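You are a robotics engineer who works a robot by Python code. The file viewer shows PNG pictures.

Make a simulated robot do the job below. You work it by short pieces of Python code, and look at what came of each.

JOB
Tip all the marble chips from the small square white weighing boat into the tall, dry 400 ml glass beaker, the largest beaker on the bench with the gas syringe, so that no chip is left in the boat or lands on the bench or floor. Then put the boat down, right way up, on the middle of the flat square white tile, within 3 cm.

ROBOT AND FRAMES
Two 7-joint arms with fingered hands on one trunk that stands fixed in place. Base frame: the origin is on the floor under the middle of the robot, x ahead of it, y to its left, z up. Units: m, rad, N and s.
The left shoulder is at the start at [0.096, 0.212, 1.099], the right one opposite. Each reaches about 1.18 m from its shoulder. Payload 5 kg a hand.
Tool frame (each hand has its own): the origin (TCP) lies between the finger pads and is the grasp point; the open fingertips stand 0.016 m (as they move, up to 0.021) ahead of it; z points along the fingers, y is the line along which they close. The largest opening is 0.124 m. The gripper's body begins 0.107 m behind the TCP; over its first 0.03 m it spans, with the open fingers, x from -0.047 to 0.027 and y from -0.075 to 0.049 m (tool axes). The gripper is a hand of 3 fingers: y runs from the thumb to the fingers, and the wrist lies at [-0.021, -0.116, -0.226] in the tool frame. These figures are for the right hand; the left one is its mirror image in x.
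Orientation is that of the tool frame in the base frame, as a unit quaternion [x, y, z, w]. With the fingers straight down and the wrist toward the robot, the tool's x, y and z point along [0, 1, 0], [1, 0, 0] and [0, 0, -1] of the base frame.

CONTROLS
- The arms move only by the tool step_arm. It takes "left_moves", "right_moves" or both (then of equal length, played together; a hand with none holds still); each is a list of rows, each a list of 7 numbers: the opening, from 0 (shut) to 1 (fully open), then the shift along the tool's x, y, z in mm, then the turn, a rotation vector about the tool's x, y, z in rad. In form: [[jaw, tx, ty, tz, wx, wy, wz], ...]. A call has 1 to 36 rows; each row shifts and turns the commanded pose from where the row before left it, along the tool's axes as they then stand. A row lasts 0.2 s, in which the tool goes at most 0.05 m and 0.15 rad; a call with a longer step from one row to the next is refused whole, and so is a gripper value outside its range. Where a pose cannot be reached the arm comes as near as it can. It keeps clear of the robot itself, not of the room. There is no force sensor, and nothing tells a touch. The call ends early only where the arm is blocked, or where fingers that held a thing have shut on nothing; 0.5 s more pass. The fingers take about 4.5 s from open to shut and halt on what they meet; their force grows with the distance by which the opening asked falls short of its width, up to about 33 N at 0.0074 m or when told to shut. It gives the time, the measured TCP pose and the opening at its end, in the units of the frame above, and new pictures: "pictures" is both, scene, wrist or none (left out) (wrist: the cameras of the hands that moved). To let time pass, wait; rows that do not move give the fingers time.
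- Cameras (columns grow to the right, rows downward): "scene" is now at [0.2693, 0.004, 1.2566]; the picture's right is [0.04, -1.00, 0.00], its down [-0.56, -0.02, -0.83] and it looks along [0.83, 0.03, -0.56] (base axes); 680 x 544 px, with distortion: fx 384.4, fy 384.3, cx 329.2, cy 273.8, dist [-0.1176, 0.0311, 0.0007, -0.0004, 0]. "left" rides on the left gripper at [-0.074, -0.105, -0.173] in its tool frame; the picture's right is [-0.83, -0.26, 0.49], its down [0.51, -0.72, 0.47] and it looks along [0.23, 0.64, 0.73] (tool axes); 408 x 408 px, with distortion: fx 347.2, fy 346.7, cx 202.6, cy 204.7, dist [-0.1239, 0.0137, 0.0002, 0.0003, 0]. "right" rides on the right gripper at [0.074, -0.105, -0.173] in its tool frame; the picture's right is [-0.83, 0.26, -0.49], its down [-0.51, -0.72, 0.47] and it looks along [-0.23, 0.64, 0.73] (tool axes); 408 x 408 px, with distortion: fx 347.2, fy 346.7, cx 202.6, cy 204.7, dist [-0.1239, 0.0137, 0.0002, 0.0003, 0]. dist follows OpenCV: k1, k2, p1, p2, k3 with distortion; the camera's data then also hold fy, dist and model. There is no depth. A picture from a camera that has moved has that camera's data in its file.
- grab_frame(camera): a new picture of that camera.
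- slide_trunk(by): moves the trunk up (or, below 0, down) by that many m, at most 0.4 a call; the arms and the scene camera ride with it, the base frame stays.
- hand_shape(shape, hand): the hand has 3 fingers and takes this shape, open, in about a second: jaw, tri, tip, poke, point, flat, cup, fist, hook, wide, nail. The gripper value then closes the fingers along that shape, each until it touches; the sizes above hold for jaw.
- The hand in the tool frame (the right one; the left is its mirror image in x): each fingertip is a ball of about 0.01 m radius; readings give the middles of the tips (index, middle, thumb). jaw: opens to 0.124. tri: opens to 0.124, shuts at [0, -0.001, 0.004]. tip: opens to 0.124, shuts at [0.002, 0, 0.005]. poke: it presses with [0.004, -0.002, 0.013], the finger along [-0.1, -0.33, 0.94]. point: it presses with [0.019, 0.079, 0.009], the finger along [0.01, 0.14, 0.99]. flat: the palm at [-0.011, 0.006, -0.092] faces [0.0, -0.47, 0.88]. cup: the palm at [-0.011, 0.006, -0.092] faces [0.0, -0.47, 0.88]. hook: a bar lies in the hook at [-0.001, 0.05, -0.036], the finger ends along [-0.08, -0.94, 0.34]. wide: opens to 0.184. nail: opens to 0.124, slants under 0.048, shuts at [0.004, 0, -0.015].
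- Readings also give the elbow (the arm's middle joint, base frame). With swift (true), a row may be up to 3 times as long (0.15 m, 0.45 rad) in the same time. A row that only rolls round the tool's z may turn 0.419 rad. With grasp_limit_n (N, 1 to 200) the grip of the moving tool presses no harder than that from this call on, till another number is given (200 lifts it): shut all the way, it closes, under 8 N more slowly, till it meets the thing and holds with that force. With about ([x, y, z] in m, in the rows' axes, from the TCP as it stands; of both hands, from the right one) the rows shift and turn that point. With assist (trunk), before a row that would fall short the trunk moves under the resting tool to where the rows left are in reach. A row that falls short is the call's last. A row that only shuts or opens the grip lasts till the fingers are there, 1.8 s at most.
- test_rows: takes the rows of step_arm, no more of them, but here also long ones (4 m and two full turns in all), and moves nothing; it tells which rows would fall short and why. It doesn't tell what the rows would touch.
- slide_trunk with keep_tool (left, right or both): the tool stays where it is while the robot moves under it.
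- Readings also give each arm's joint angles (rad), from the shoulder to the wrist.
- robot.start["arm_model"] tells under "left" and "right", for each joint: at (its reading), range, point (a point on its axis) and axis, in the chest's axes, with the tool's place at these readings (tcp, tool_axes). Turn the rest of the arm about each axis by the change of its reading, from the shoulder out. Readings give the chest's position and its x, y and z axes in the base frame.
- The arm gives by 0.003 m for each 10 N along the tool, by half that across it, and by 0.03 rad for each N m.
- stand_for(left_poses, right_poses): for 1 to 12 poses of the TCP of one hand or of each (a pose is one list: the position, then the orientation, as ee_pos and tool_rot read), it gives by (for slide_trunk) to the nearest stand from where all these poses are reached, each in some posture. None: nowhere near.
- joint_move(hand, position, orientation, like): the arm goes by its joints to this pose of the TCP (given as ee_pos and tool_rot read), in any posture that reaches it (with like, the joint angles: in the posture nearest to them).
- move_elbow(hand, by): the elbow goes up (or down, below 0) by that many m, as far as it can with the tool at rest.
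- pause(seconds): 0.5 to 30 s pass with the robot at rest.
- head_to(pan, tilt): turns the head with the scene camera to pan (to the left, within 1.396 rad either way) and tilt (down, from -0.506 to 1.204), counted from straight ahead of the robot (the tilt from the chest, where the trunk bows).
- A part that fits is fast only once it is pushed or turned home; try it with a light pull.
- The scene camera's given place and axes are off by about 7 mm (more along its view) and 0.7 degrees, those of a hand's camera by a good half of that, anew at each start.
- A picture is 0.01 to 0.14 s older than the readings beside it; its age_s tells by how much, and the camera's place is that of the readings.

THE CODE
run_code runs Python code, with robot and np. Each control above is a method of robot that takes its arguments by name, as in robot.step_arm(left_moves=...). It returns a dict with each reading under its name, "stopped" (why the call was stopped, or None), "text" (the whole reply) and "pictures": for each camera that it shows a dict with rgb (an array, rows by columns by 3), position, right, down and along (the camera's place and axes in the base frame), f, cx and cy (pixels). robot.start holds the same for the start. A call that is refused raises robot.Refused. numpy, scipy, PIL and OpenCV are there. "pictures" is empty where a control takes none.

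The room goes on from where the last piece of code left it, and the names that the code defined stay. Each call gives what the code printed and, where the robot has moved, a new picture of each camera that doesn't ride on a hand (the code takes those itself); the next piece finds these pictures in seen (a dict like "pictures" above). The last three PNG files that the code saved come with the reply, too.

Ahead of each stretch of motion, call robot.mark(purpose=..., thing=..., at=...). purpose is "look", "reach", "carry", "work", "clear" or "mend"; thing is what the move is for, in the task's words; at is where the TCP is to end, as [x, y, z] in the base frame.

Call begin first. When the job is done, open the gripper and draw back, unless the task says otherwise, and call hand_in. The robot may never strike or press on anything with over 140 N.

Request:
begin()

```text
The code runs in /workdir/runs/start0.
t: 0.0
left_ee_pos: [0.682, 0.3946, 1.345]
left_tool_rot: [0.707, 0.707, 0.001, 0.001]
left_grip_width: 0.1238
left_shape: jaw
left_fingertips: [[-0.0095, 0.0705, 0.0036], [0.0157, 0.0705, 0.0048], [-0.0011, -0.0725, 0.0019]]
left_joint angles: [0.36, 2.208, 0.798, 1.59, 1.951, -1.368, 0.468]
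left_elbow: [0.1973, 0.5813, 1.3874]
right_ee_pos: [0.6341, -0.2526, 1.2841]
right_tool_rot: [0.708, 0.707, 0.0, 0.0]
right_grip_width: 0.1235
right_shape: jaw
right_fingertips: [[0.0089, 0.0709, 0.0038], [-0.0161, 0.072, 0.0047], [0.0005, -0.0721, 0.0024]]
right_joint angles: [0.469, 2.327, 0.696, 1.908, 1.991, -1.196, 0.782]
right_elbow: [0.176, -0.5431, 1.436]
trunk travel left (down, up): [-0.289, 0.275]
chest position: [0.0791, 0.0006, 1.1114]
chest axes: [[0.814, 0.0, -0.5808], [0.0, 1.0, 0.0], [0.5808, 0.0, 0.814]]
head pan, tilt: [0.042, 0.599]
at 0 s; pictures: scene
```

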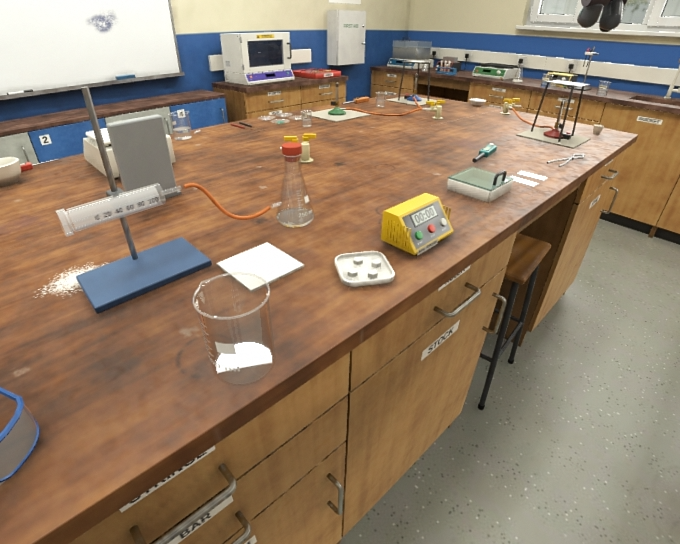

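```python
import cv2, json
from PIL import Image
print(robot.start.keys())
print({k:v for k,v in robot.start.items() if k not in('pictures','text')})
s=robot.start['pictures']['scene']
print({k:v for k,v in s.items() if k!='rgb'})
def crop(img,x0,y0,x1,y1,z,name):
    Image.fromarray(img[y0:y1,x0:x1]).resize(((x1-x0)*z,(y1-y0)*z),Image.BICUBIC).save(name)
crop(s['rgb'],170,220,430,400,4,'a.png')
L=robot.grab_frame(camera='left');R=robot.grab_frame(camera='right')
print(L.keys())
l=L['pictures']['left'];r=R['pictures']['right']
print({k:v for k,v in l.items() if k!='rgb'});print({k:v for k,v in r.items() if k!='rgb'})
Image.fromarray(np.hstack([l['rgb'],r['rgb']])).resize((1632,816),Image.BICUBIC).save('b.png')
```

```text
dict_keys(['stopped', 'text', 't', 'left_ee_pos', 'left_tool_rot', 'left_grip_width', 'left_shape', 'left_fingertips', 'left_joint angles', 'left_elbow', 'right_ee_pos', 'right_tool_rot', 'right_grip_width', 'right_shape', 'right_fingertips', 'right_joint angles', 'right_elbow', 'trunk travel left (down, up)', 'chest position', 'chest axes', 'head pan, tilt', 'pictures', 'arm_model'])
{'stopped': None, 't': 0.0, 'left_ee_pos': [0.682, 0.3946, 1.345], 'left_tool_rot': [0.707, 0.707, 0.001, 0.001], 'left_grip_width': 0.1238, 'left_shape': 'jaw', 'left_fingertips': [[-0.0095, 0.0705, 0.0036], [0.0157, 0.0705, 0.0048], [-0.0011, -0.0725, 0.0019]], 'left_joint angles': [0.36, 2.208, 0.798, 1.59, 1.951, -1.368, 0.468], 'left_elbow': [0.1973, 0.5813, 1.3874], 'right_ee_pos': [0.6341, -0.2526, 1.2841], 'right_tool_rot': [0.708, 0.707, 0.0, 0.0], 'right_grip_width': 0.1235, 'right_shape': 'jaw', 'right_fingertips': [[0.0089, 0.0709, 0.0038], [-0.0161, 0.072, 0.0047], [0.0005, -0.0721, 0.0024]], 'right_joint angles': [0.469, 2.327, 0.696, 1.908, 1.991, -1.196, 0.782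], 'right_elbow': [0.176, -0.5431, 1.436], 'trunk travel left (down, up)': [-0.289, 0.275], 'chest position': [0.0791, 0.0006, 1.1114], 'chest axes': [[0.814, 0.0, -0.5808], [0.0, 1.0, 0.0], [0.5808, 0.0, 0.814]], 'head pan, tilt': [0.042, 0.599], 'arm_model': {'left': {'at': [0.36006, 2.20819, 0.79727, 1.58999, 1.95058, -1.36764, 0.46792], 'range': [[-1.15192, 2.96706], [-0.40143, 2.56563], [-2.56563, 2.56563], [0.03491, 2.51327], [-2.86234, 2.86234], [-2.00713, 2.00713], [-3.00197, 3.00197]], 'point': [[0.02, 0.1279, 0.0], [0.02, 0.2117, 0.0], [-0.0101, 0.3271, 0.0799], [-0.0641, 0.5809, 0.2946], [-0.007, 0.5471, 0.4245], [0.1297, 0.4146, 0.6567], [0.1821, 0.4147, 0.6402]], 'axis': [[0.0, -1.0, 0.0], [0.9359, 0.0, 0.3523], [0.2097, -0.8036, -0.557], [0.8674, 0.4158, -0.2734], [-0.4552, 0.4411, -0.7734], [-0.1349, -0.8928, -0.4298], [-0.9538, -0.0004, 0.3003]], 'slides': [False, False, False, False, False, False, False], 'tcp': [0.355, 0.3934, 0.5405], 'tool_axes': [[-0.0006, 1.0, -0.0004], [0.8139, 0.0007, 0.581], [0.581, 0.0, -0.8139]]}, 'right': {'at': [0.47002, 2.3267, 0.69708, 1.90677, 1.99194, -1.19538, 0.78208], 'range': [[-1.15192, 2.96706], [-0.40143, 2.56563], [-2.56563, 2.56563], [0.03491, 2.51327], [-2.86234, 2.86234], [-2.00713, 2.00713], [-3.00197, 3.00197]], 'point': [[0.02, -0.128, 0.0], [0.02, -0.2117, 0.0], [-0.0246, -0.3162, 0.0878], [-0.1117, -0.544, 0.32], [-0.0392, -0.4708, 0.4232], [0.1254, -0.2739, 0.5791], [0.1778, -0.2739, 0.5626]], 'axis': [[0.0, -1.0, 0.0], [-0.8916, 0.0, -0.4529], [-0.3106, -0.7277, 0.6116], [-0.8251, 0.5259, 0.2066], [0.548, 0.6557, 0.5194], [0.2117, -0.7094, 0.6722], [0.9538, 0.0001, -0.3003]], 'slides': [False, False, False, False, False, False, False], 'tcp': [0.3506, -0.2526, 0.4629], 'tool_axes': [[-0.0001, 1.0, 0.0],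 [0.8139, 0.0001, 0.581], [0.581, 0.0, -0.8139]]}}}
{'position': array([0.2693, 0.004 , 1.2566]), 'right': array([ 0.0411, -0.9992,  0.    ]), 'down': array([-0.5635, -0.0232, -0.8258]), 'along': array([ 0.8251,  0.0339, -0.564 ]), 'f': 384.4, 'cx': 329.2, 'cy': 273.8, 'fy': 384.3, 'dist': array([-0.1176,  0.0311,  0.0007, -0.0004,  0.    ]), 'model': 'radial', 'age_s': 0.039}
dict_keys(['stopped', 'text', 'taken', 'pictures'])
{'position': array([0.5789, 0.3197, 1.5174]), 'right': array([-0.2603, -0.83  , -0.4933]), 'down': array([-0.7214,  0.5068, -0.472 ]), 'along': array([ 0.6417,  0.2331, -0.7306]), 'f': 347.2, 'cx': 202.6, 'cy': 204.7, 'fy': 346.7, 'dist': array([-0.1239,  0.0137,  0.0002,  0.0003,  0.    ]), 'model': 'radial', 'age_s': 0.023}
{'position': array([ 0.5296, -0.1782,  1.4572]), 'right': array([ 0.2633, -0.8294,  0.4927]), 'down': array([-0.7212, -0.5084, -0.4705]), 'along': array([ 0.6406, -0.2315, -0.7321]), 'f': 347.2, 'cx': 202.6, 'cy': 204.7, 'fy': 346.7, 'dist': array([-0.1239,  0.0137,  0.0002,  0.0003,  0.    ]), 'model': 'radial', 'age_s': 0.021}
at 0 s; pictures: a.png, b.png
```

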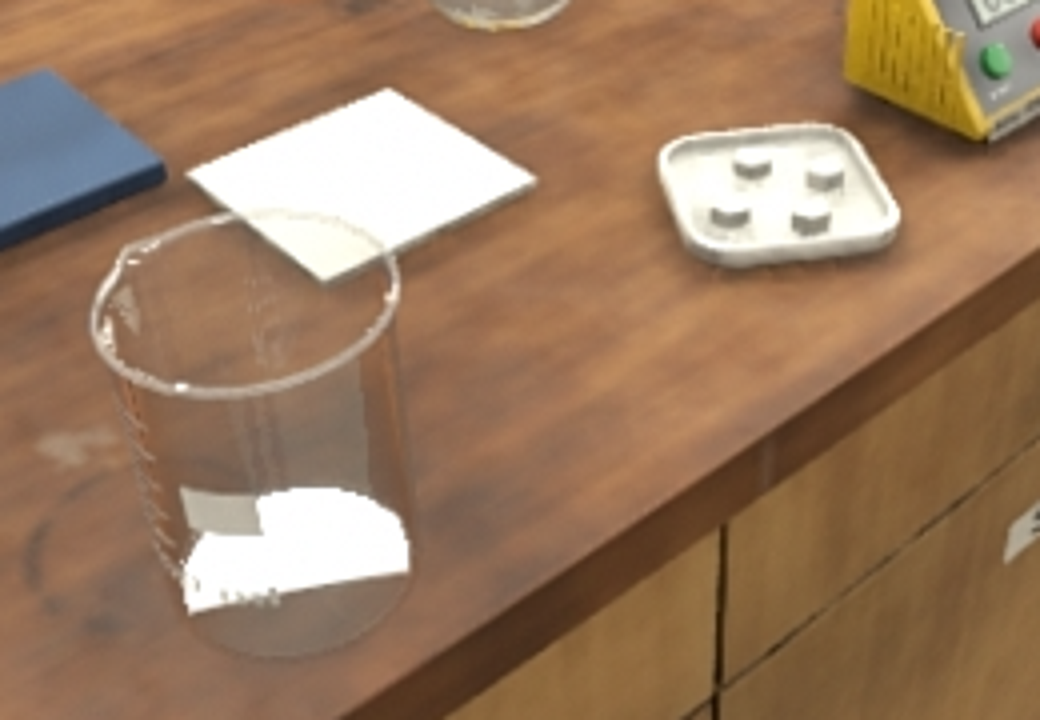

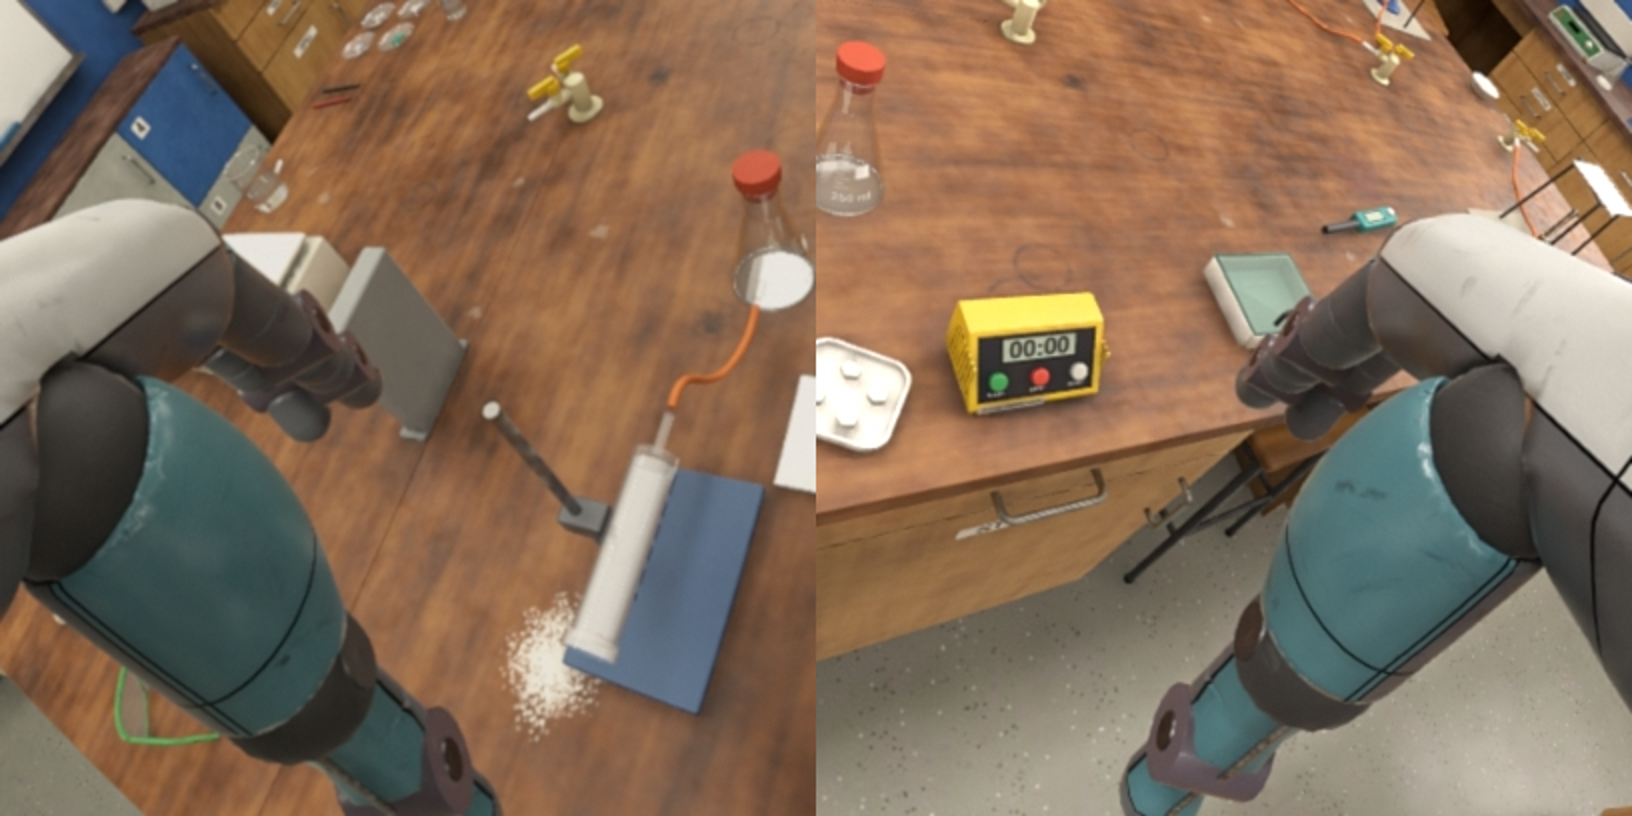

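```python
from scipy.spatial.transform import Rotation as Rot
from PIL import ImageDraw
def K(c): return np.array([[c['f'],0,c['cx']],[0,c['fy'],c['cy']],[0,0,1.]])
def Rc(c): return np.array([c['right'],c['down'],c['along']]).T
def ray(c,u,v):
    p=cv2.undistortPointsIter(np.array([[[u,v]]],float),K(c),np.array(c['dist'],float),None,None,(3,100,1e-9))[0,0]
    d=Rc(c)@np.array([p[0],p[1],1]);return d/np.linalg.norm(d)
def onz(c,u,v,z):
    d=ray(c,u,v);o=np.array(c['position']);return o+d*(z-o[2])/d[2]
def proj(c,P):
    P=np.atleast_2d(np.array(P,float));q=(P-c['position'])@Rc(c)
    return cv2.projectPoints(q,np.zeros(3),np.zeros(3),K(c),np.array(c['dist'],float))[0][:,0]
def tri(*obs):
    A=np.zeros((3,3));b=np.zeros(3)
    for c,u,v in obs:
        d=ray(c,u,v);M=np.eye(3)-np.outer(d,d);A+=M;b+=M@c['position']
    P=np.linalg.solve(A,b)
    return P.round(4),[ (proj(c,P)[0]-[u,v]).round(1) for c,u,v in obs]
def gcrop(c,x0,y0,x1,y1,z,name=None,pts=None,step=10,lines=None):
    img=c['rgb'] if isinstance(c,dict) else c
    im=Image.fromarray(img[y0:y1,x0:x1]).resize(((x1-x0)*z,(y1-y0)*z),Image.BICUBIC)
    d=ImageDraw.Draw(im)
    f=lambda u,v:((u-x0+.5)*z,(v-y0+.5)*z)
    for x in range(-(-x0//step)*step,x1,step):
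        d.line([f(x,y0-.5),(f(x,0)[0],8)],fill='cyan');d.text((f(x,0)[0]+2,8),str(x),fill='cyan')
    for y in range(-(-y0//step)*step,y1,step):
        d.line([(0,f(0,y)[1]),(8,f(0,y)[1])],fill='cyan');d.text((10,f(0,y)[1]-5),str(y),fill='cyan')
    if pts is not None:
        for u,v in pts:
            a,b=f(u,v);d.ellipse([a-1.5,b-1.5,a+1.5,b+1.5],fill=(0,255,0))
    if name: im.save(name)
    return im
s0,l0,r0=s,l,r
gcrop(s,320,185,465,300,8,'a.png')
gcrop(r,0,135,155,235,8,'b.png')
gcrop(l,270,170,408,370,6,'c.png')
```

```text
at 0 s; pictures: a.png, b.png, c.png
```

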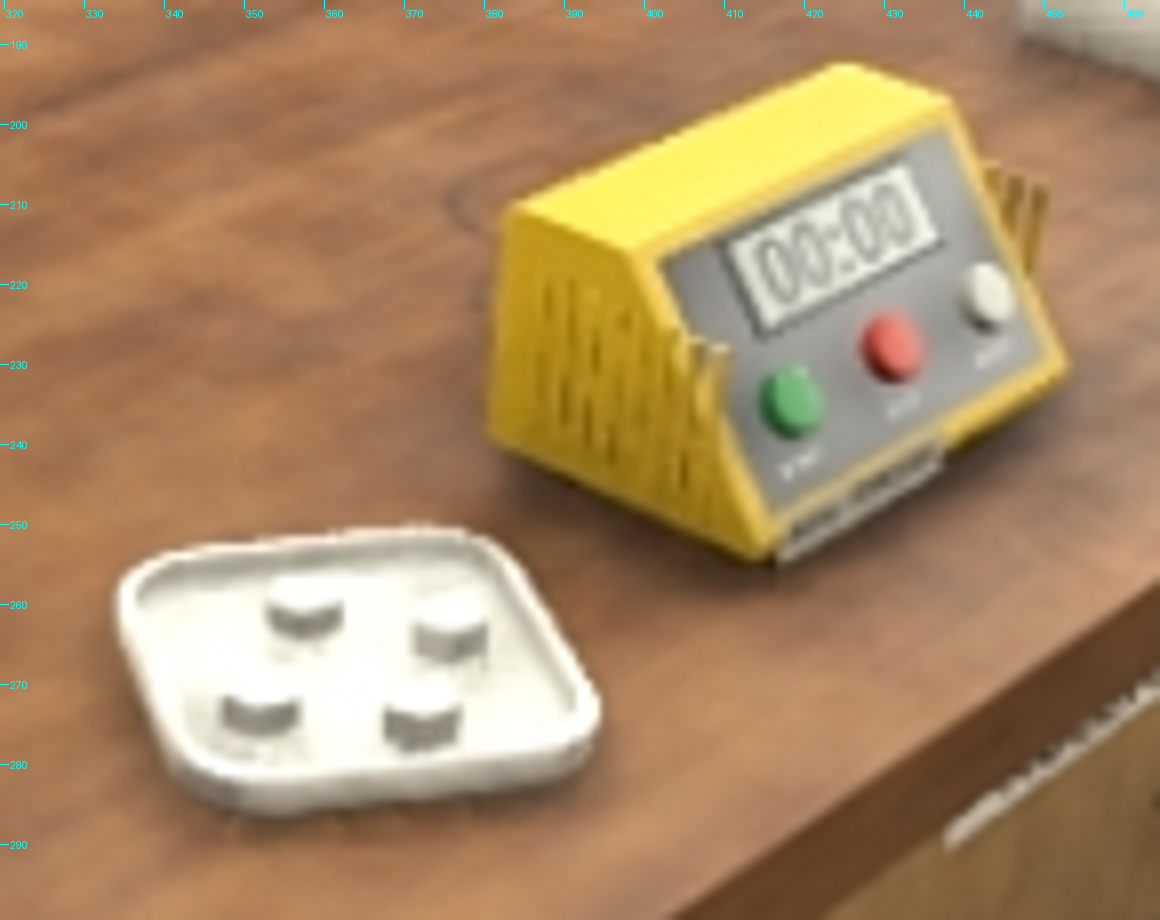

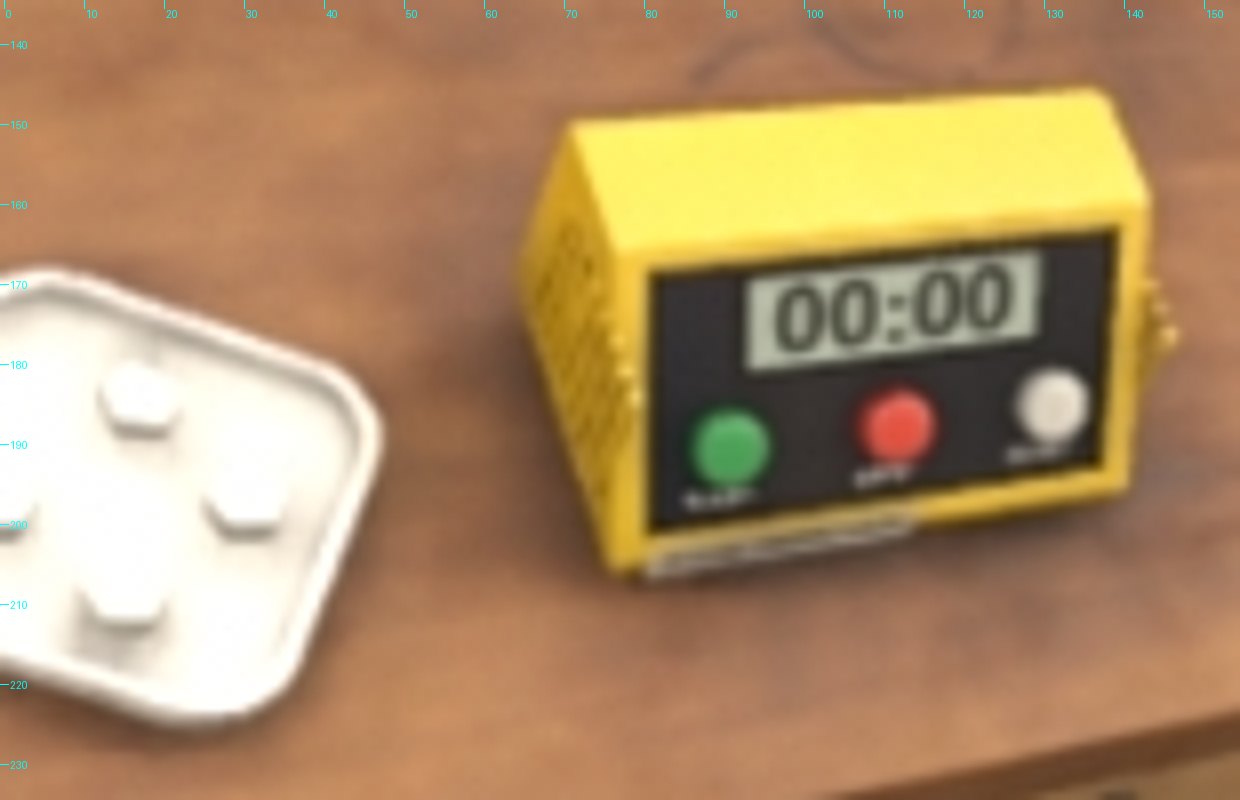

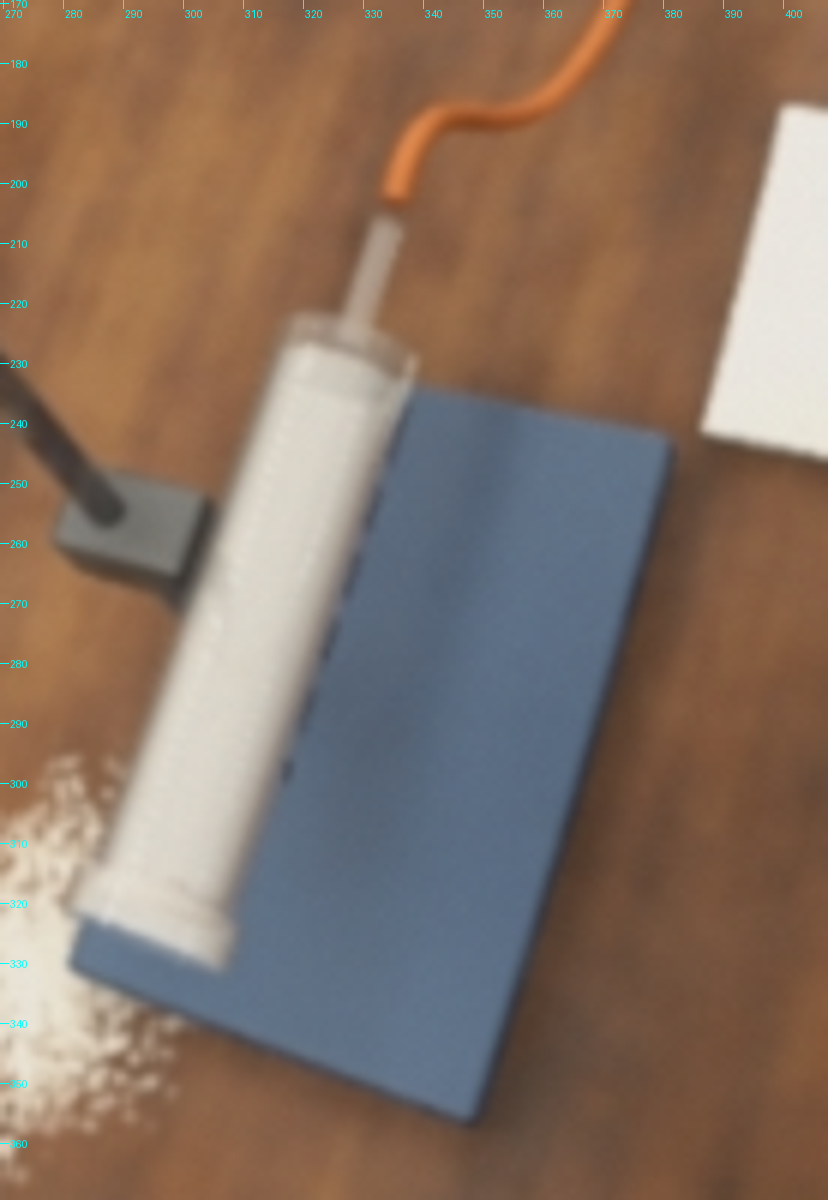

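```python
print('green',tri((s,418.7,234.6),(r,91,190.5)))
print('red',tri((s,431.3,227.6),(r,111.8,187.7)))
print('white',tri((s,443.3,221.2),(r,131,185)))
print('timer corner',tri((s,414.5,254.3),(r,76.5,206.2)))
print('chipA',tri((s,357.5,259.2),(r,16.6,183.6)))
print('chipB',tri((s,375.8,261.7),(r,30,195.8)))
print('chipC',tri((s,372.3,272.6),(r,14.8,207.5)))
print('tile L',tri((s,216.5,263.3),(l,386.2,241.6)))
print('tile far',tri((s,266.7,241.7),(l,399.6,186.6)))
print('stopper',tri((s,291,146),(l,378.3,83),(r,22,28.5)))
gcrop(s,180,230,315,395,7,'a.png')
gcrop(s,60,200,230,320,7,'b.png')
gcrop(s,260,120,340,235,8,'c.png')
```

```text
green (array([ 0.8909, -0.1379,  0.9211]), [array([2., 1.]), array([-1.2, -1.8])])
red (array([ 0.9196, -0.1665,  0.9213]), [array([2., 1.]), array([-1.2, -1.9])])
white (array([ 0.9477, -0.195 ,  0.9219]), [array([1.8, 0.9]), array([-1.1, -1.7])])
timer corner (array([ 0.8632, -0.1296,  0.8953]), [array([2.2, 1.1]), array([-1.3, -2. ])])
chipA (array([ 0.8407, -0.0247,  0.8967]), [array([1.4, 0.8]), array([-1. , -1.4])])
chipB (array([ 0.8326, -0.056 ,  0.8977]), [array([1.3, 0.8]), array([-0.9, -1.2])])
chipC (array([ 0.7999, -0.0482,  0.8969]), [array([1.3, 0.8]), array([-0.9, -1.2])])
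tile L (array([0.8248, 0.2232, 0.8953]), [array([ 1.1, -0.7]), array([-0.5,  1.2])])
tile far (array([0.9037, 0.1459, 0.8972]), [array([ 1.9, -1.4]), array([-1. ,  2.2])])
stopper (array([1.0117, 0.1014, 1.0507]), [array([ 3.6, -1.8]), array([-1.7,  3.9]), array([-0.8, -1.1])])
at 0 s; pictures: a.png, b.png, c.png
```

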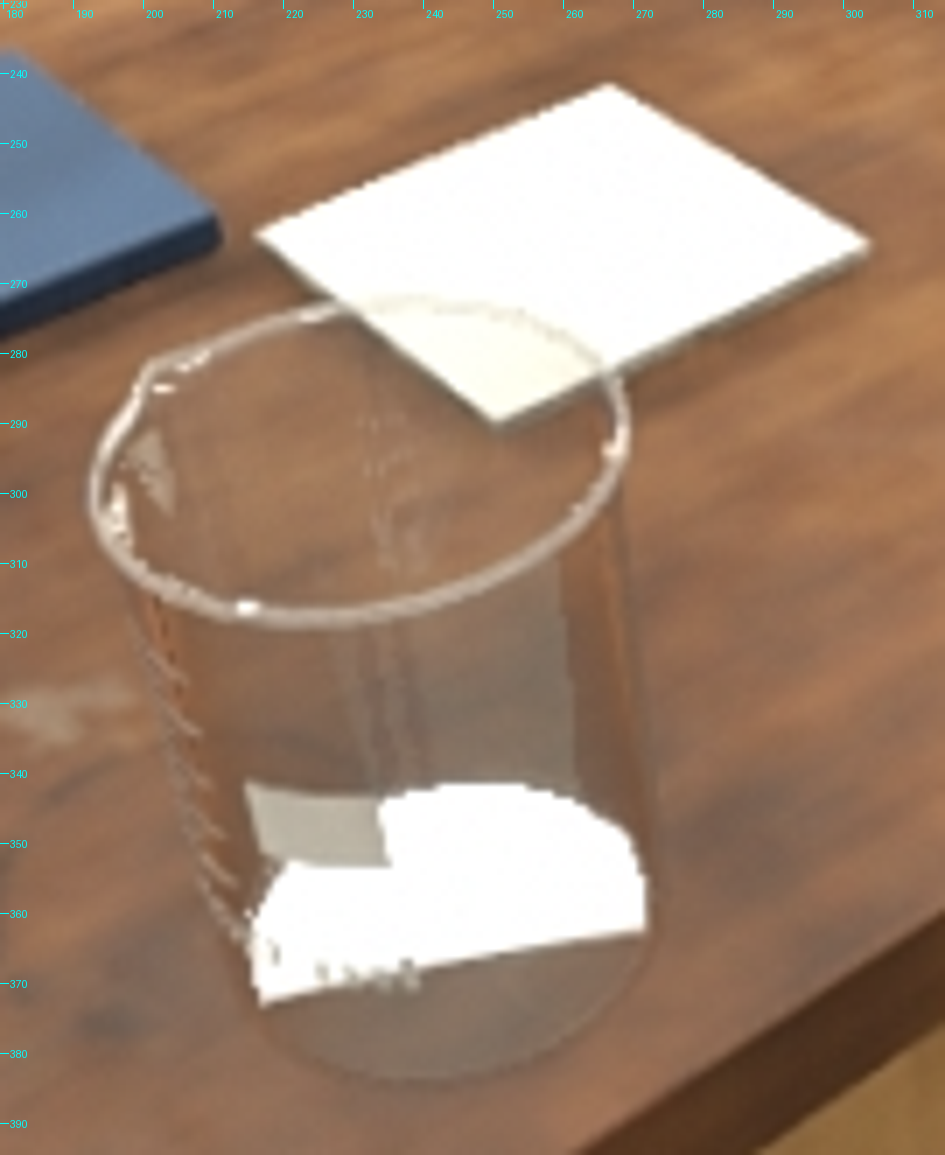

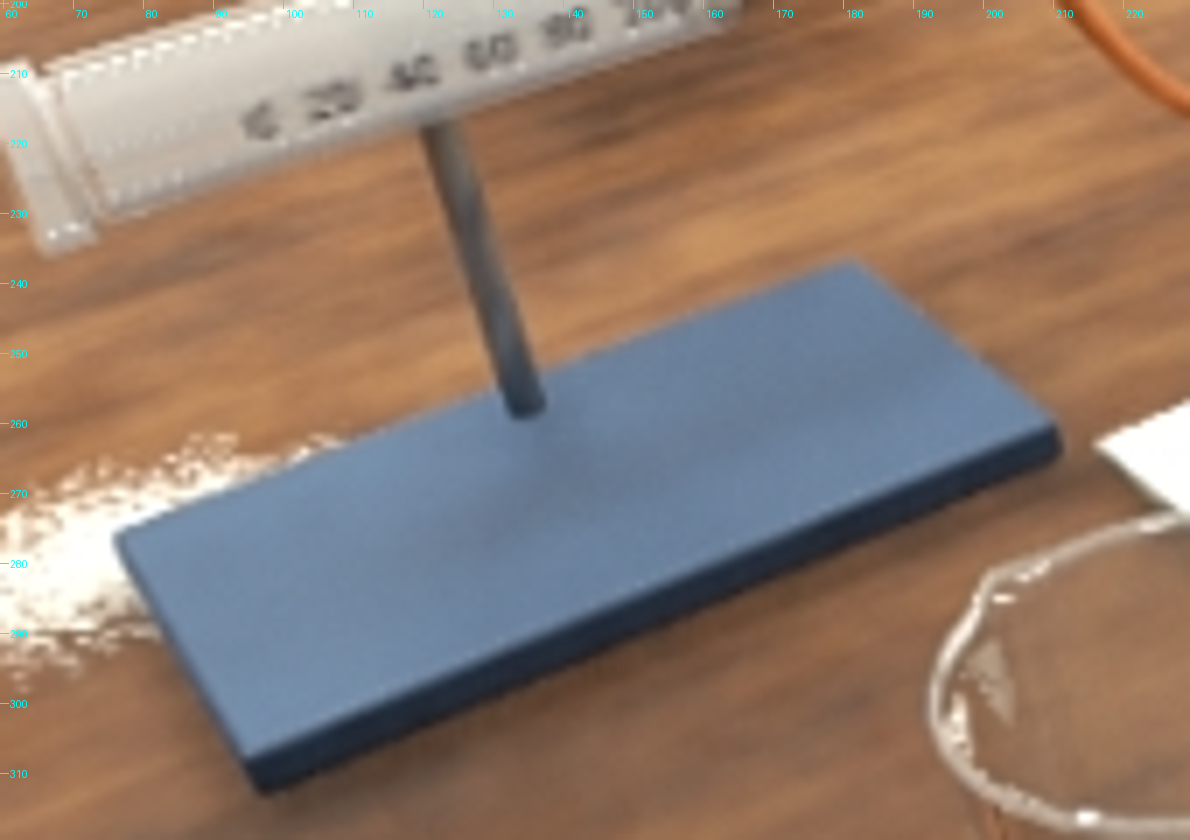

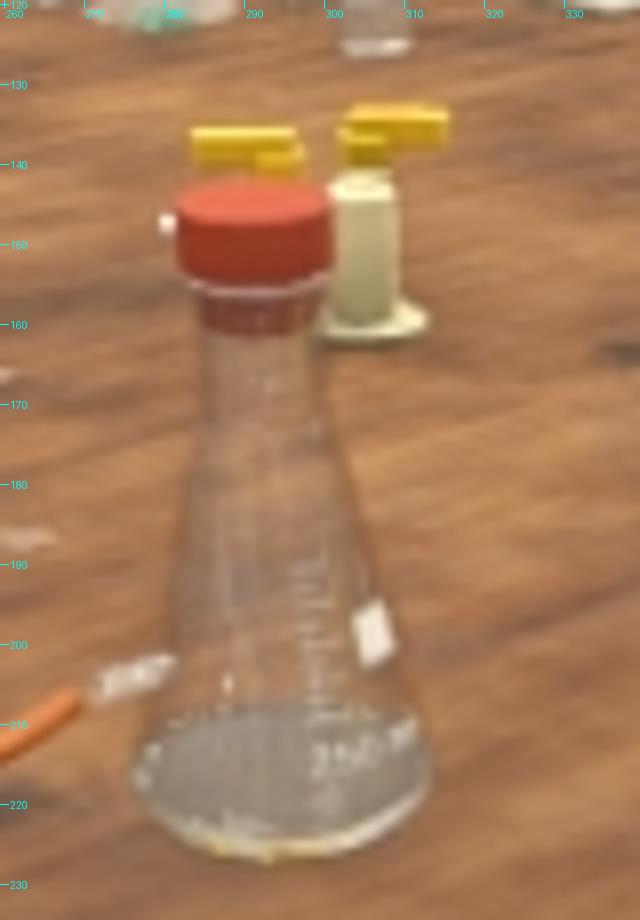

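```python
from scipy.optimize import least_squares
def px(x0,y0,z,pts): return [((a/z)+x0-.5,(b/z)+y0-.5) for a,b in pts]
rimS=px(180,230,7,[(95,490),(108,540),(160,588),(247,612),(320,618),(420,603),(500,572),(575,517),(618,455),(620,400),(560,330),(500,308),(420,298),(310,318),(230,345),(115,435)])
botS=px(180,230,7,[(270,1030),(330,1067),(420,1081),(510,1066),(590,1023),(640,965)])
def fitc(P):
    f=lambda p:np.hypot(P[:,0]-p[0],P[:,1]-p[1])-p[2]
    r_=least_squares(f,[*P[:,:2].mean(0),.04]);return r_.x.round(4),np.abs(r_.fun).max().round(4)
for z in (.885,.89,.895): print('bot',z,fitc(np.array([onz(s,u,v,z) for u,v in botS])))
for z in (.98,.99,1.0,1.01,1.02): print('rim',z,fitc(np.array([onz(s,u,v,z) for u,v in rimS])))
tileS=px(180,230,7,[(254,234),(609,83),(871,243),(497,424)])
T=np.array([onz(s,u,v,.896) for u,v in tileS]);print(T,T.mean(0),np.linalg.norm(T-np.roll(T,1,0),axis=1))
boatS=px(320,185,8,[(125,605),(145,570),(190,552),(300,540),(420,530),(480,541),(515,570),(555,640),(590,705),(575,735),(530,752),(420,765),(290,783),(230,778),(180,745),(150,680)])
boatR=px(0,135,8,[(5,288),(50,277),(100,285),(200,322),(320,368),(358,395),(373,440),(345,530),(310,625),(280,685),(235,710),(180,710),(100,688),(10,660)])
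def sdf(P,p):
    c,sn=np.cos(p[2]),np.sin(p[2]);d=P[:,:2]-p[:2];q=np.abs(np.c_[d@[c,sn],d@[-sn,c]])-(p[3]-p[4])
    return np.linalg.norm(np.maximum(q,0),axis=1)+np.minimum(q.max(1),0)-p[4]
for z in (.895,.9,.905,.91):
  for c,pts in((s,boatS),(r,boatR)):
    P=np.array([onz(c,u,v,z) for u,v in pts]);r_=least_squares(lambda p:sdf(P,p),[.81,-.03,0.2,.04,.015]);print(z,r_.x.round(4),np.abs(r_.fun).max().round(4))
for u,v in [(0,530),(200,428),(350,335),(500,232)]: print(onz(s,u,v,.89))
```

```text
bot 0.885 (array([0.6089, 0.1293, 0.0389]), np.float64(0.0001))
bot 0.89 (array([0.6043, 0.1276, 0.0384]), np.float64(0.0001))
bot 0.895 (array([0.5998, 0.1259, 0.0379]), np.float64(0.0001))
rim 0.98 (array([0.6277, 0.1359, 0.0445]), np.float64(0.0016))
rim 0.99 (array([0.6148, 0.1311, 0.0429]), np.float64(0.0015))
rim 1.0 (array([0.6018, 0.1263, 0.0413]), np.float64(0.0015))
rim 1.01 (array([0.5889, 0.1216, 0.0396]), np.float64(0.0014))
rim 1.02 (array([0.5759, 0.1168, 0.038 ]), np.float64(0.0013))
[[0.82252451 0.22578635 0.896     ]
 [0.90156331 0.14961582 0.896     ]
 [0.82438874 0.07049694 0.896     ]
 [0.74641068 0.14753611 0.896     ]] [0.82372181 0.1483588  0.896     ] [0.10916233 0.10976831 0.11052471 0.10961574]
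0.895 [ 0.8261 -0.0321  0.2393  0.0451  0.0208] 0.0008
0.895 [ 0.8188 -0.0381  0.2289  0.0456  0.0221] 0.0006
0.9 [ 0.8184 -0.0316  0.2393  0.0445  0.0205] 0.0008
0.9 [ 0.8162 -0.0394  0.2289  0.0452  0.0219] 0.0006
0.905 [ 0.8107 -0.0311  0.2393  0.0438  0.0202] 0.0008
0.905 [ 0.8137 -0.0406  0.2289  0.0448  0.0217] 0.0006
0.91 [ 0.803  -0.0306  0.2393  0.0432  0.0199] 0.0008
0.91 [ 0.8111 -0.0419  0.2289  0.0444  0.0215] 0.0006
[0.38370036 0.30627969 0.89      ]
[0.50313192 0.15404108 0.89      ]
[ 0.65771722 -0.00867184  0.89      ]
[ 0.97395838 -0.32153808  0.89      ]
at 0 s; pictures: none, as the robot has not moved
```

```python
def Rdown(az):
    a=np.radians(az);y=np.array([np.cos(a),np.sin(a),0]);z=np.array([0,0,-1.]);return np.c_[np.cross(y,z),y,z]
def rows_from(p,Rm,poses):
    rows=[]
    for (j,q,Q) in poses:
        rows.append([float(j),*(1000*Rm.T@(q-p)).tolist(),*Rot.from_matrix(Rm.T@Q).as_rotvec().tolist()]);p,Rm=q,Q
    return rows
p0=np.array(robot.start['right_ee_pos']);R0=Rot.from_quat(robot.start['right_tool_rot']).as_matrix()
BK=np.array([.604,.127,.998])
def pour_pose(al,th,lip_t,back,h,off=45):
    a=np.radians(al);d=np.array([np.cos(a),np.sin(a),0]);ax=np.cross([0,0,1],d)
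    Q=Rot.from_rotvec(ax*np.radians(th)).as_matrix()@Rdown(al-off)
    return BK-d*back+[0,0,h]-Q@lip_t,Q
lip_t=np.array([.044,.038,.008])
for gaz,a0,a1 in[(-76.5,-31.5,-31.5),(-76.5,-60,-60),(-76.5,-75,-75),(-76.5,-90,-90),(-76.5,-110,-110),(13.5,-75,-75)]:
    G=np.array([.81,-.037,.91])
    P=[(.9,G+[0,0,.12],Rdown(gaz)),(.9,G,Rdown(gaz)),(.9,G+[0,0,.14],Rdown(gaz))]
    for th in range(0,151,15): P.append((.9,*pour_pose(a0+(a1-a0)*th/150,th,lip_t,.015,.035)))
    t=robot.test_rows(right_moves=rows_from(p0,R0,P));print(gaz,a0,a1,t['text'])
print(t)
```

```text
-76.5 -31.5 -31.5 right hand would fall short: row 1, 2, 3, 4, 5, 6, 7, 8, 9, 10, 11, 12, 13, 14 (row 1: joint 2, 6 at its end (1 is at the shoulder); short by 0.137 m and 0.471 rad; the last pose is in reach with the trunk moved by -0.05 m; with assist the robot looks for a place from which the rows are in reach)
right fingertips at the last pose, as now bent (base frame): [[0.568, 0.092, 1.03], [0.571, 0.069, 1.039], [0.698, 0.124, 1.082]]
-76.5 -60 -60 right hand would fall short: row 1, 2, 3, 4, 5, 6, 7, 8, 9, 10, 11, 12, 13, 14 (row 1: joint 2, 6 at its end (1 is at the shoulder); short by 0.137 m and 0.471 rad; another posture of the arm reaches the last pose; with assist the robot looks for a place from which the rows are in reach)
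right fingertips at the last pose, as now bent (base frame): [[0.556, 0.113, 1.03], [0.547, 0.092, 1.039], [0.685, 0.079, 1.082]]
-76.5 -75 -75 right hand would fall short: row 1, 2, 3, 4, 5, 6, 7, 8, 9, 10, 11, 12, 13, 14 (row 1: joint 2, 6 at its end (1 is at the shoulder); short by 0.137 m and 0.471 rad; another posture of the arm reaches the last pose; with assist the robot looks for a place from which the rows are in reach)
right fingertips at the last pose, as now bent (base frame): [[0.554, 0.126, 1.03], [0.54, 0.107, 1.039], [0.67, 0.06, 1.082]]
-76.5 -90 -90 right hand would fall short: row 1, 2, 3, 4, 5, 6, 7, 8, 9, 10, 11, 12, 13, 14 (row 1: joint 2, 6 at its end (1 is at the shoulder); short by 0.137 m and 0.471 rad; another posture of the arm reaches the last pose; with assist the robot looks for a place from which the rows are in reach)
right fingertips at the last pose, as now bent (base frame): [[0.556, 0.139, 1.03], [0.537, 0.125, 1.039], [0.65, 0.045, 1.082]]
-76.5 -110 -110 right hand would fall short: row 1, 2, 3, 4, 5, 6, 7, 8, 9, 10, 13, 14 (row 1: joint 2, 6 at its end (1 is at the shoulder); short by 0.137 m and 0.471 rad; another posture of the arm reaches the last pose; with assist the robot looks for a place from which the rows are in reach)
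right fingertips at the last pose, as now bent (base frame): [[0.562, 0.155, 1.03], [0.54, 0.147, 1.039], [0.62, 0.034, 1.082]]
13.5 -75 -75 right hand would fall short: row 4, 5, 6, 7, 8, 9, 10, 11, 12, 13, 14 (row 4: joint 2 at its end (1 is at the shoulder); short by 0.299 m and 2.129 rad; another posture of the arm reaches the last pose; with assist the robot looks for a place from which the rows are in reach)
right fingertips at the last pose, as now bent (base frame): [[0.554, 0.126, 1.03], [0.54, 0.107, 1.039], [0.67, 0.06, 1.082]]
{'stopped': None, 'text': 'right hand would fall short: row 4, 5, 6, 7, 8, 9, 10, 11, 12, 13, 14 (row 4: joint 2 at its end (1 is at the shoulder); short by 0.299 m and 2.129 rad; another posture of the arm reaches the last pose; with assist the robot looks for a place from which the rows are in reach)\nright fingertips at the last pose, as now bent (base frame): [[0.554, 0.126, 1.03], [0.54, 0.107, 1.039], [0.67, 0.06, 1.082]]', 'right hand would fall short': 'row 4, 5, 6, 7, 8, 9, 10, 11, 12, 13, 14 (row 4: joint 2 at its end (1 is at the shoulder); short by 0.299 m and 2.129 rad; another posture of the arm reaches the last pose; with assist the robot looks for a place from which the rows are in reach)', 'right fingertips at the last pose, as now bent (base frame)': [[0.554, 0.126, 1.03], [0.54, 0.107, 1.039], [0.67, 0.06, 1.082]], 'pictures': {}}
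at 0 s; pictures: scene
```

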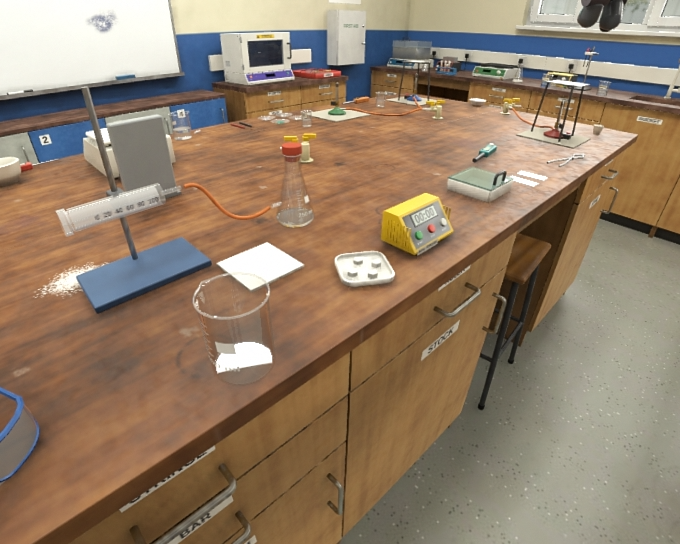

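```python
AM=robot.start['arm_model']
def rod(a,t):
    Kx=np.array([[0,-a[2],a[1]],[a[2],0,-a[0]],[-a[1],a[0],0]]);return np.eye(3)+np.sin(t)*Kx+(1-np.cos(t))*Kx@Kx
CH0=(np.array(robot.start['chest position']),np.array(robot.start['chest axes']).T)
MM={h:{k:np.array(v,float) for k,v in AM[h].items()} for h in AM}
def fk(h,q,ch):
    m=MM[h];Rm=ch[1].copy();t=ch[0].copy();pts=[];axs=[]
    for i in range(7):
        a=m['axis'][i];p=m['point'][i]
        pts.append(Rm@p+t);axs.append(Rm@a)
        Ri=rod(a/np.linalg.norm(a),q[i]-m['at'][i]);t=t+Rm@(p-Ri@p);Rm=Rm@Ri
    return Rm@m['tcp']+t,Rm@m['tool_axes'].T,np.array(pts),np.array(axs)
def ik(h,q,p,Q,ch,n=40,k=.15):
    m=MM[h];lo,hi=m['range'].T;q=np.array(q,float)
    for it in range(n):
        x,X,pts,axs=fk(h,q,ch)
        e=np.r_[p-x,.3*Rot.from_matrix(Q@X.T).as_rotvec()]
        J=np.r_[np.cross(axs,x-pts).T,.3*axs.T]
        Ji=J.T@np.linalg.inv(J@J.T+1e-4*np.eye(6))
        g=1/(q-lo+.05)**2-1/(hi-q+.05)**2
        dn=(np.eye(7)-np.linalg.pinv(J)@J)@g*.02*(it<n-5);dn*=min(1,k/(np.abs(dn).max()+1e-9))
        dq=Ji@e;dq*=min(1,.3/(np.abs(dq).max()+1e-9))
        q=np.clip(q+dq+dn,lo,hi)
    return q,np.linalg.norm(e),np.minimum(q-lo,hi-q),pts
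q0=np.array(robot.start['right_joint angles'])
print(fk('right',q0,CH0)[:3])
np.set_printoptions(precision=3,suppress=True,linewidth=170)
G=np.array([.815,-.036,.91])
for dz in(0,.15):
  ch=(CH0[0]+[0,0,dz],CH0[1])
  for h in('right','left'):
    for gaz in(-76.5,13.5,103.5):
        q,e,mg,pts=ik(h,MM[h]['at'],G,Rdown(gaz),ch,80);print(dz,h,gaz,q,round(e,4),mg.min().round(2),pts[3])
```

```text
(array([ 0.63336005, -0.25231515,  1.28312019]), array([[ 1.03330137e-04,  9.99957313e-01, -2.05547491e-03],
       [ 9.99997737e-01, -8.90962023e-05, -2.18523238e-03],
       [-2.12727542e-03, -2.05528513e-03, -9.99954924e-01]]), array([[ 0.09538   , -0.1274    ,  1.099784  ],
       [ 0.09538   , -0.2111    ,  1.099784  ],
       [ 0.11017386, -0.31557045,  1.19717283],
       [ 0.17441224, -0.54331687,  1.4367484 ],
       [ 0.29346012, -0.47005862,  1.47827382],
       [ 0.51804565, -0.27310062,  1.5088122 ],
       [ 0.55101611, -0.27320274,  1.46487223]]))
0 right -76.5 [-0.818  2.566  1.457  1.545  1.309 -2.007  2.464] 0.1849 0.0 [ 0.513 -0.442  1.152]
0 right 13.5 [-0.789  2.494  1.436  1.808  1.136 -1.138  1.054] 0.0 0.07 [ 0.494 -0.471  1.16 ]
0 right 103.5 [-0.931  2.566  1.616  1.321  2.137 -1.303 -1.089] 0.026 0.0 [ 0.516 -0.442  1.11 ]
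0 left -76.5 [-0.839  2.566  1.477  1.491  1.947 -0.949 -0.471] 0.0385 0.0 [0.514 0.443 1.144]
0 left 13.5 [-0.834  2.566  1.497  1.747  1.025 -1.524  1.58 ] 0.1176 0.0 [0.513 0.443 1.147]
0 left 103.5 [-0.743  2.566  1.321  1.373  1.72  -2.007  2.979] 0.3103 0.0 [0.508 0.444 1.181]
0.15 right -76.5 [-1.014  2.566  1.42   1.528  1.154 -1.934  2.52 ] 0.2065 0.0 [ 0.515 -0.442  1.22 ]
0.15 right 13.5 [-0.962  2.515  1.342  1.78   0.908 -1.009  1.167] 0.0 0.05 [ 0.503 -0.464  1.237]
0.15 right 103.5 [-1.091  2.566  1.557  1.293  2.077 -1.166 -1.199] 0.0375 0.0 [ 0.512 -0.442  1.191]
0.15 left -76.5 [-1.107  2.566  1.566  1.464  1.741 -0.887 -0.503] 0.0484 0.0 [0.511 0.443 1.184]
0.15 left 13.5 [-1.038  2.566  1.441  1.724  0.814 -1.442  1.65 ] 0.1325 0.0 [0.514 0.443 1.21 ]
0.15 left 103.5 [-1.018  2.566  1.428  1.358  1.45  -2.007  3.002] 0.3273 0.0 [0.515 0.443 1.217]
at 0 s; pictures: none, as the robot has not moved
```

```python
qn=np.array([1.9,.7,-1.2,1.6,1.1,-1.1,1.0])
def rough(h,gaz,a0,a1,off,lip,dz=0,seed=qn,verbose=False):
    ch=(CH0[0]+[0,0,dz],CH0[1])
    q,e,mg,pts=ik(h,seed,G,Rdown(gaz),ch,80);out=[(-1,q,e,mg,pts)]
    pp,QQ=pour_pose(a0,0,lip,.015,.035,off)
    for f in np.linspace(.1,.9,9):
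        q,e,mg,pts=ik(h,q,G*(1-f)+pp*f+[0,0,.06*np.sin(np.pi*f)],Rdown(gaz*(1-f)+f*(a0-off)),ch,12)
    for th in range(0,151,15):
        q,e,mg,pts=ik(h,q,*pour_pose(a0+(a1-a0)*th/150,th,lip,.015,.035,off),ch,20);out.append((th,q,e,mg,pts))
    print(h,gaz,a0,a1,off,dz,'maxerr',round(max(o[2] for o in out),3),'margins',[f'{o[3].min():.2f}j{o[3].argmin()+1}' for o in out])
    if verbose:
        for o in out: print('  ',o[0],o[1],'elbow',o[4][3],'wrist',o[4][5])
for dz in (0,.15):
  for a0,a1 in[(-31.5,-31.5),(-31.5,-90),(-60,-60),(-75,-75),(-90,-90)]:
    rough('right',-76.5,a0,a1,45,lip_t,dz)
  for a0,a1 in[(-121.5,-121.5),(-100,-100),(-75,-75),(-31,-120)]:
    rough('right',-76.5,a0,a1,-45,lip_t*[-1,1,1],dz)
  for a0,a1 in[(-121.5,-121.5),(-100,-100),(-75,-75)]:
    rough('right',13.5,a0,a1,-135,lip_t*[-1,-1,1],dz)
```

```text
right -76.5 -31.5 -31.5 45 0 maxerr 0.067 margins ['0.27j6', '0.07j1', '0.08j6', '0.17j6', '0.17j6', '0.13j6', '0.08j6', '0.00j6', '0.00j5', '0.00j5', '0.00j5', '0.00j5']
right -76.5 -31.5 -90 45 0 maxerr 0.0 margins ['0.27j6', '0.07j1', '0.10j1', '0.20j1', '0.24j7', '0.23j7', '0.22j7', '0.22j7', '0.25j7', '0.31j5', '0.36j5', '0.40j5']
right -76.5 -60 -60 45 0 maxerr 0.043 margins ['0.27j6', '0.00j1', '0.00j7', '0.03j1', '0.14j7', '0.19j7', '0.22j7', '0.24j5', '0.25j5', '0.24j5', '0.23j5', '0.22j5']
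right -76.5 -75 -75 45 0 maxerr 0.093 margins ['0.27j6', '0.00j1', '0.00j1', '0.00j1', '0.00j7', '0.01j7', '0.11j7', '0.19j7', '0.25j7', '0.30j5', '0.32j5', '0.31j5']
right -76.5 -90 -90 45 0 maxerr 0.1 margins ['0.27j6', '0.00j1', '0.00j1', '0.00j1', '0.00j1', '0.00j7', '0.00j7', '0.07j7', '0.22j7', '0.31j7', '0.39j5', '0.40j5']
right -76.5 -121.5 -121.5 -45 0 maxerr 0.04 margins ['0.27j6', '0.10j1', '0.12j7', '0.00j7', '0.00j6', '0.00j6', '0.00j6', '0.06j4', '0.00j4', '0.00j4', '0.07j4', '0.19j4']
right -76.5 -100 -100 -45 0 maxerr 0.0 margins ['0.27j6', '0.17j6', '0.26j6', '0.26j7', '0.19j7', '0.20j7', '0.21j4', '0.13j4', '0.09j4', '0.10j4', '0.16j4', '0.25j4']
right -76.5 -75 -75 -45 0 maxerr 0.0 margins ['0.27j6', '0.23j6', '0.33j6', '0.43j6', '0.46j4', '0.40j4', '0.36j4', '0.33j4', '0.33j4', '0.35j4', '0.38j4', '0.43j4']
right -76.5 -31 -120 -45 0 maxerr 0.0 margins ['0.27j6', '0.37j4', '0.45j6', '0.50j4', '0.50j4', '0.44j4', '0.35j4', '0.25j4', '0.14j4', '0.08j4', '0.10j4', '0.19j4']
right 13.5 -121.5 -121.5 -135 0 maxerr 0.085 margins ['0.62j6', '0.45j6', '0.43j4', '0.29j4', '0.17j4', '0.10j4', '0.07j4', '0.10j4', '0.19j4', '0.06j7', '0.00j7', '0.00j7']
right 13.5 -100 -100 -135 0 maxerr 0.0 margins ['0.62j6', '0.54j4', '0.42j4', '0.31j4', '0.23j4', '0.18j4', '0.17j4', '0.20j4', '0.26j4', '0.36j4', '0.44j2', '0.47j2']
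right 13.5 -75 -75 -135 0 maxerr 0.0 margins ['0.62j6', '0.52j4', '0.47j4', '0.42j4', '0.39j4', '0.38j4', '0.39j4', '0.41j4', '0.45j4', '0.39j2', '0.23j2', '0.04j2']
right -76.5 -31.5 -31.5 45 0.15 maxerr 0.156 margins ['0.31j6', '0.06j1', '0.17j7', '0.32j7', '0.32j6', '0.26j6', '0.19j6', '0.09j6', '0.00j6', '0.00j6', '0.00j5', '0.00j5']
right -76.5 -31.5 -90 45 0.15 maxerr 0.0 margins ['0.31j6', '0.06j1', '0.14j7', '0.21j7', '0.27j7', '0.30j7', '0.33j7', '0.36j7', '0.40j5', '0.42j5', '0.43j5', '0.42j5']
right -76.5 -60 -60 45 0.15 maxerr 0.02 margins ['0.31j6', '0.00j1', '0.02j7', '0.09j7', '0.19j7', '0.26j7', '0.33j7', '0.38j5', '0.35j5', '0.28j6', '0.20j6', '0.12j6']
right -76.5 -75 -75 45 0.15 maxerr 0.03 margins ['0.31j6', '0.00j1', '0.00j7', '0.01j7', '0.06j7', '0.16j7', '0.23j7', '0.31j7', '0.40j5', '0.40j5', '0.38j5', '0.33j5']
right -76.5 -90 -90 45 0.15 maxerr 0.075 margins ['0.31j6', '0.00j2', '0.00j5', '0.00j5', '0.00j7', '0.03j7', '0.10j7', '0.25j7', '0.36j7', '0.45j5', '0.46j5', '0.42j5']
right -76.5 -121.5 -121.5 -45 0.15 maxerr 0.052 margins ['0.31j6', '0.18j7', '0.07j1', '0.00j7', '0.00j6', '0.00j6', '0.14j4', '0.07j4', '0.07j4', '0.14j4', '0.26j4', '0.42j4']
right -76.5 -100 -100 -45 0.15 maxerr 0.0 margins ['0.31j6', '0.28j6', '0.24j7', '0.19j7', '0.22j7', '0.25j4', '0.18j4', '0.14j4', '0.16j4', '0.23j4', '0.34j4', '0.47j4']
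right -76.5 -75 -75 -45 0.15 maxerr 0.0 margins ['0.31j6', '0.32j6', '0.40j6', '0.43j4', '0.37j4', '0.34j4', '0.33j4', '0.35j4', '0.39j4', '0.46j4', '0.54j4', '0.61j2']
right -76.5 -31 -120 -45 0.15 maxerr 0.0 margins ['0.31j6', '0.30j4', '0.37j4', '0.41j4', '0.41j4', '0.38j4', '0.32j4', '0.26j4', '0.21j4', '0.22j4', '0.28j4', '0.42j4']
right 13.5 -121.5 -121.5 -135 0.15 maxerr 0.0 margins ['0.72j6', '0.49j6', '0.37j4', '0.25j4', '0.18j4', '0.15j4', '0.18j4', '0.26j4', '0.30j2', '0.37j2', '0.47j2', '0.47j2']
right 13.5 -100 -100 -135 0.15 maxerr 0.0 margins ['0.72j6', '0.47j4', '0.36j4', '0.28j4', '0.23j4', '0.23j4', '0.27j4', '0.34j4', '0.45j4', '0.57j4', '0.59j2', '0.53j2']
right 13.5 -75 -75 -135 0.15 maxerr 0.0 margins ['0.72j6', '0.45j4', '0.41j4', '0.39j4', '0.40j4', '0.42j4', '0.47j4', '0.54j4', '0.50j2', '0.34j2', '0.21j2', '0.06j2']
at 0 s; pictures: none, as the robot has not moved
```

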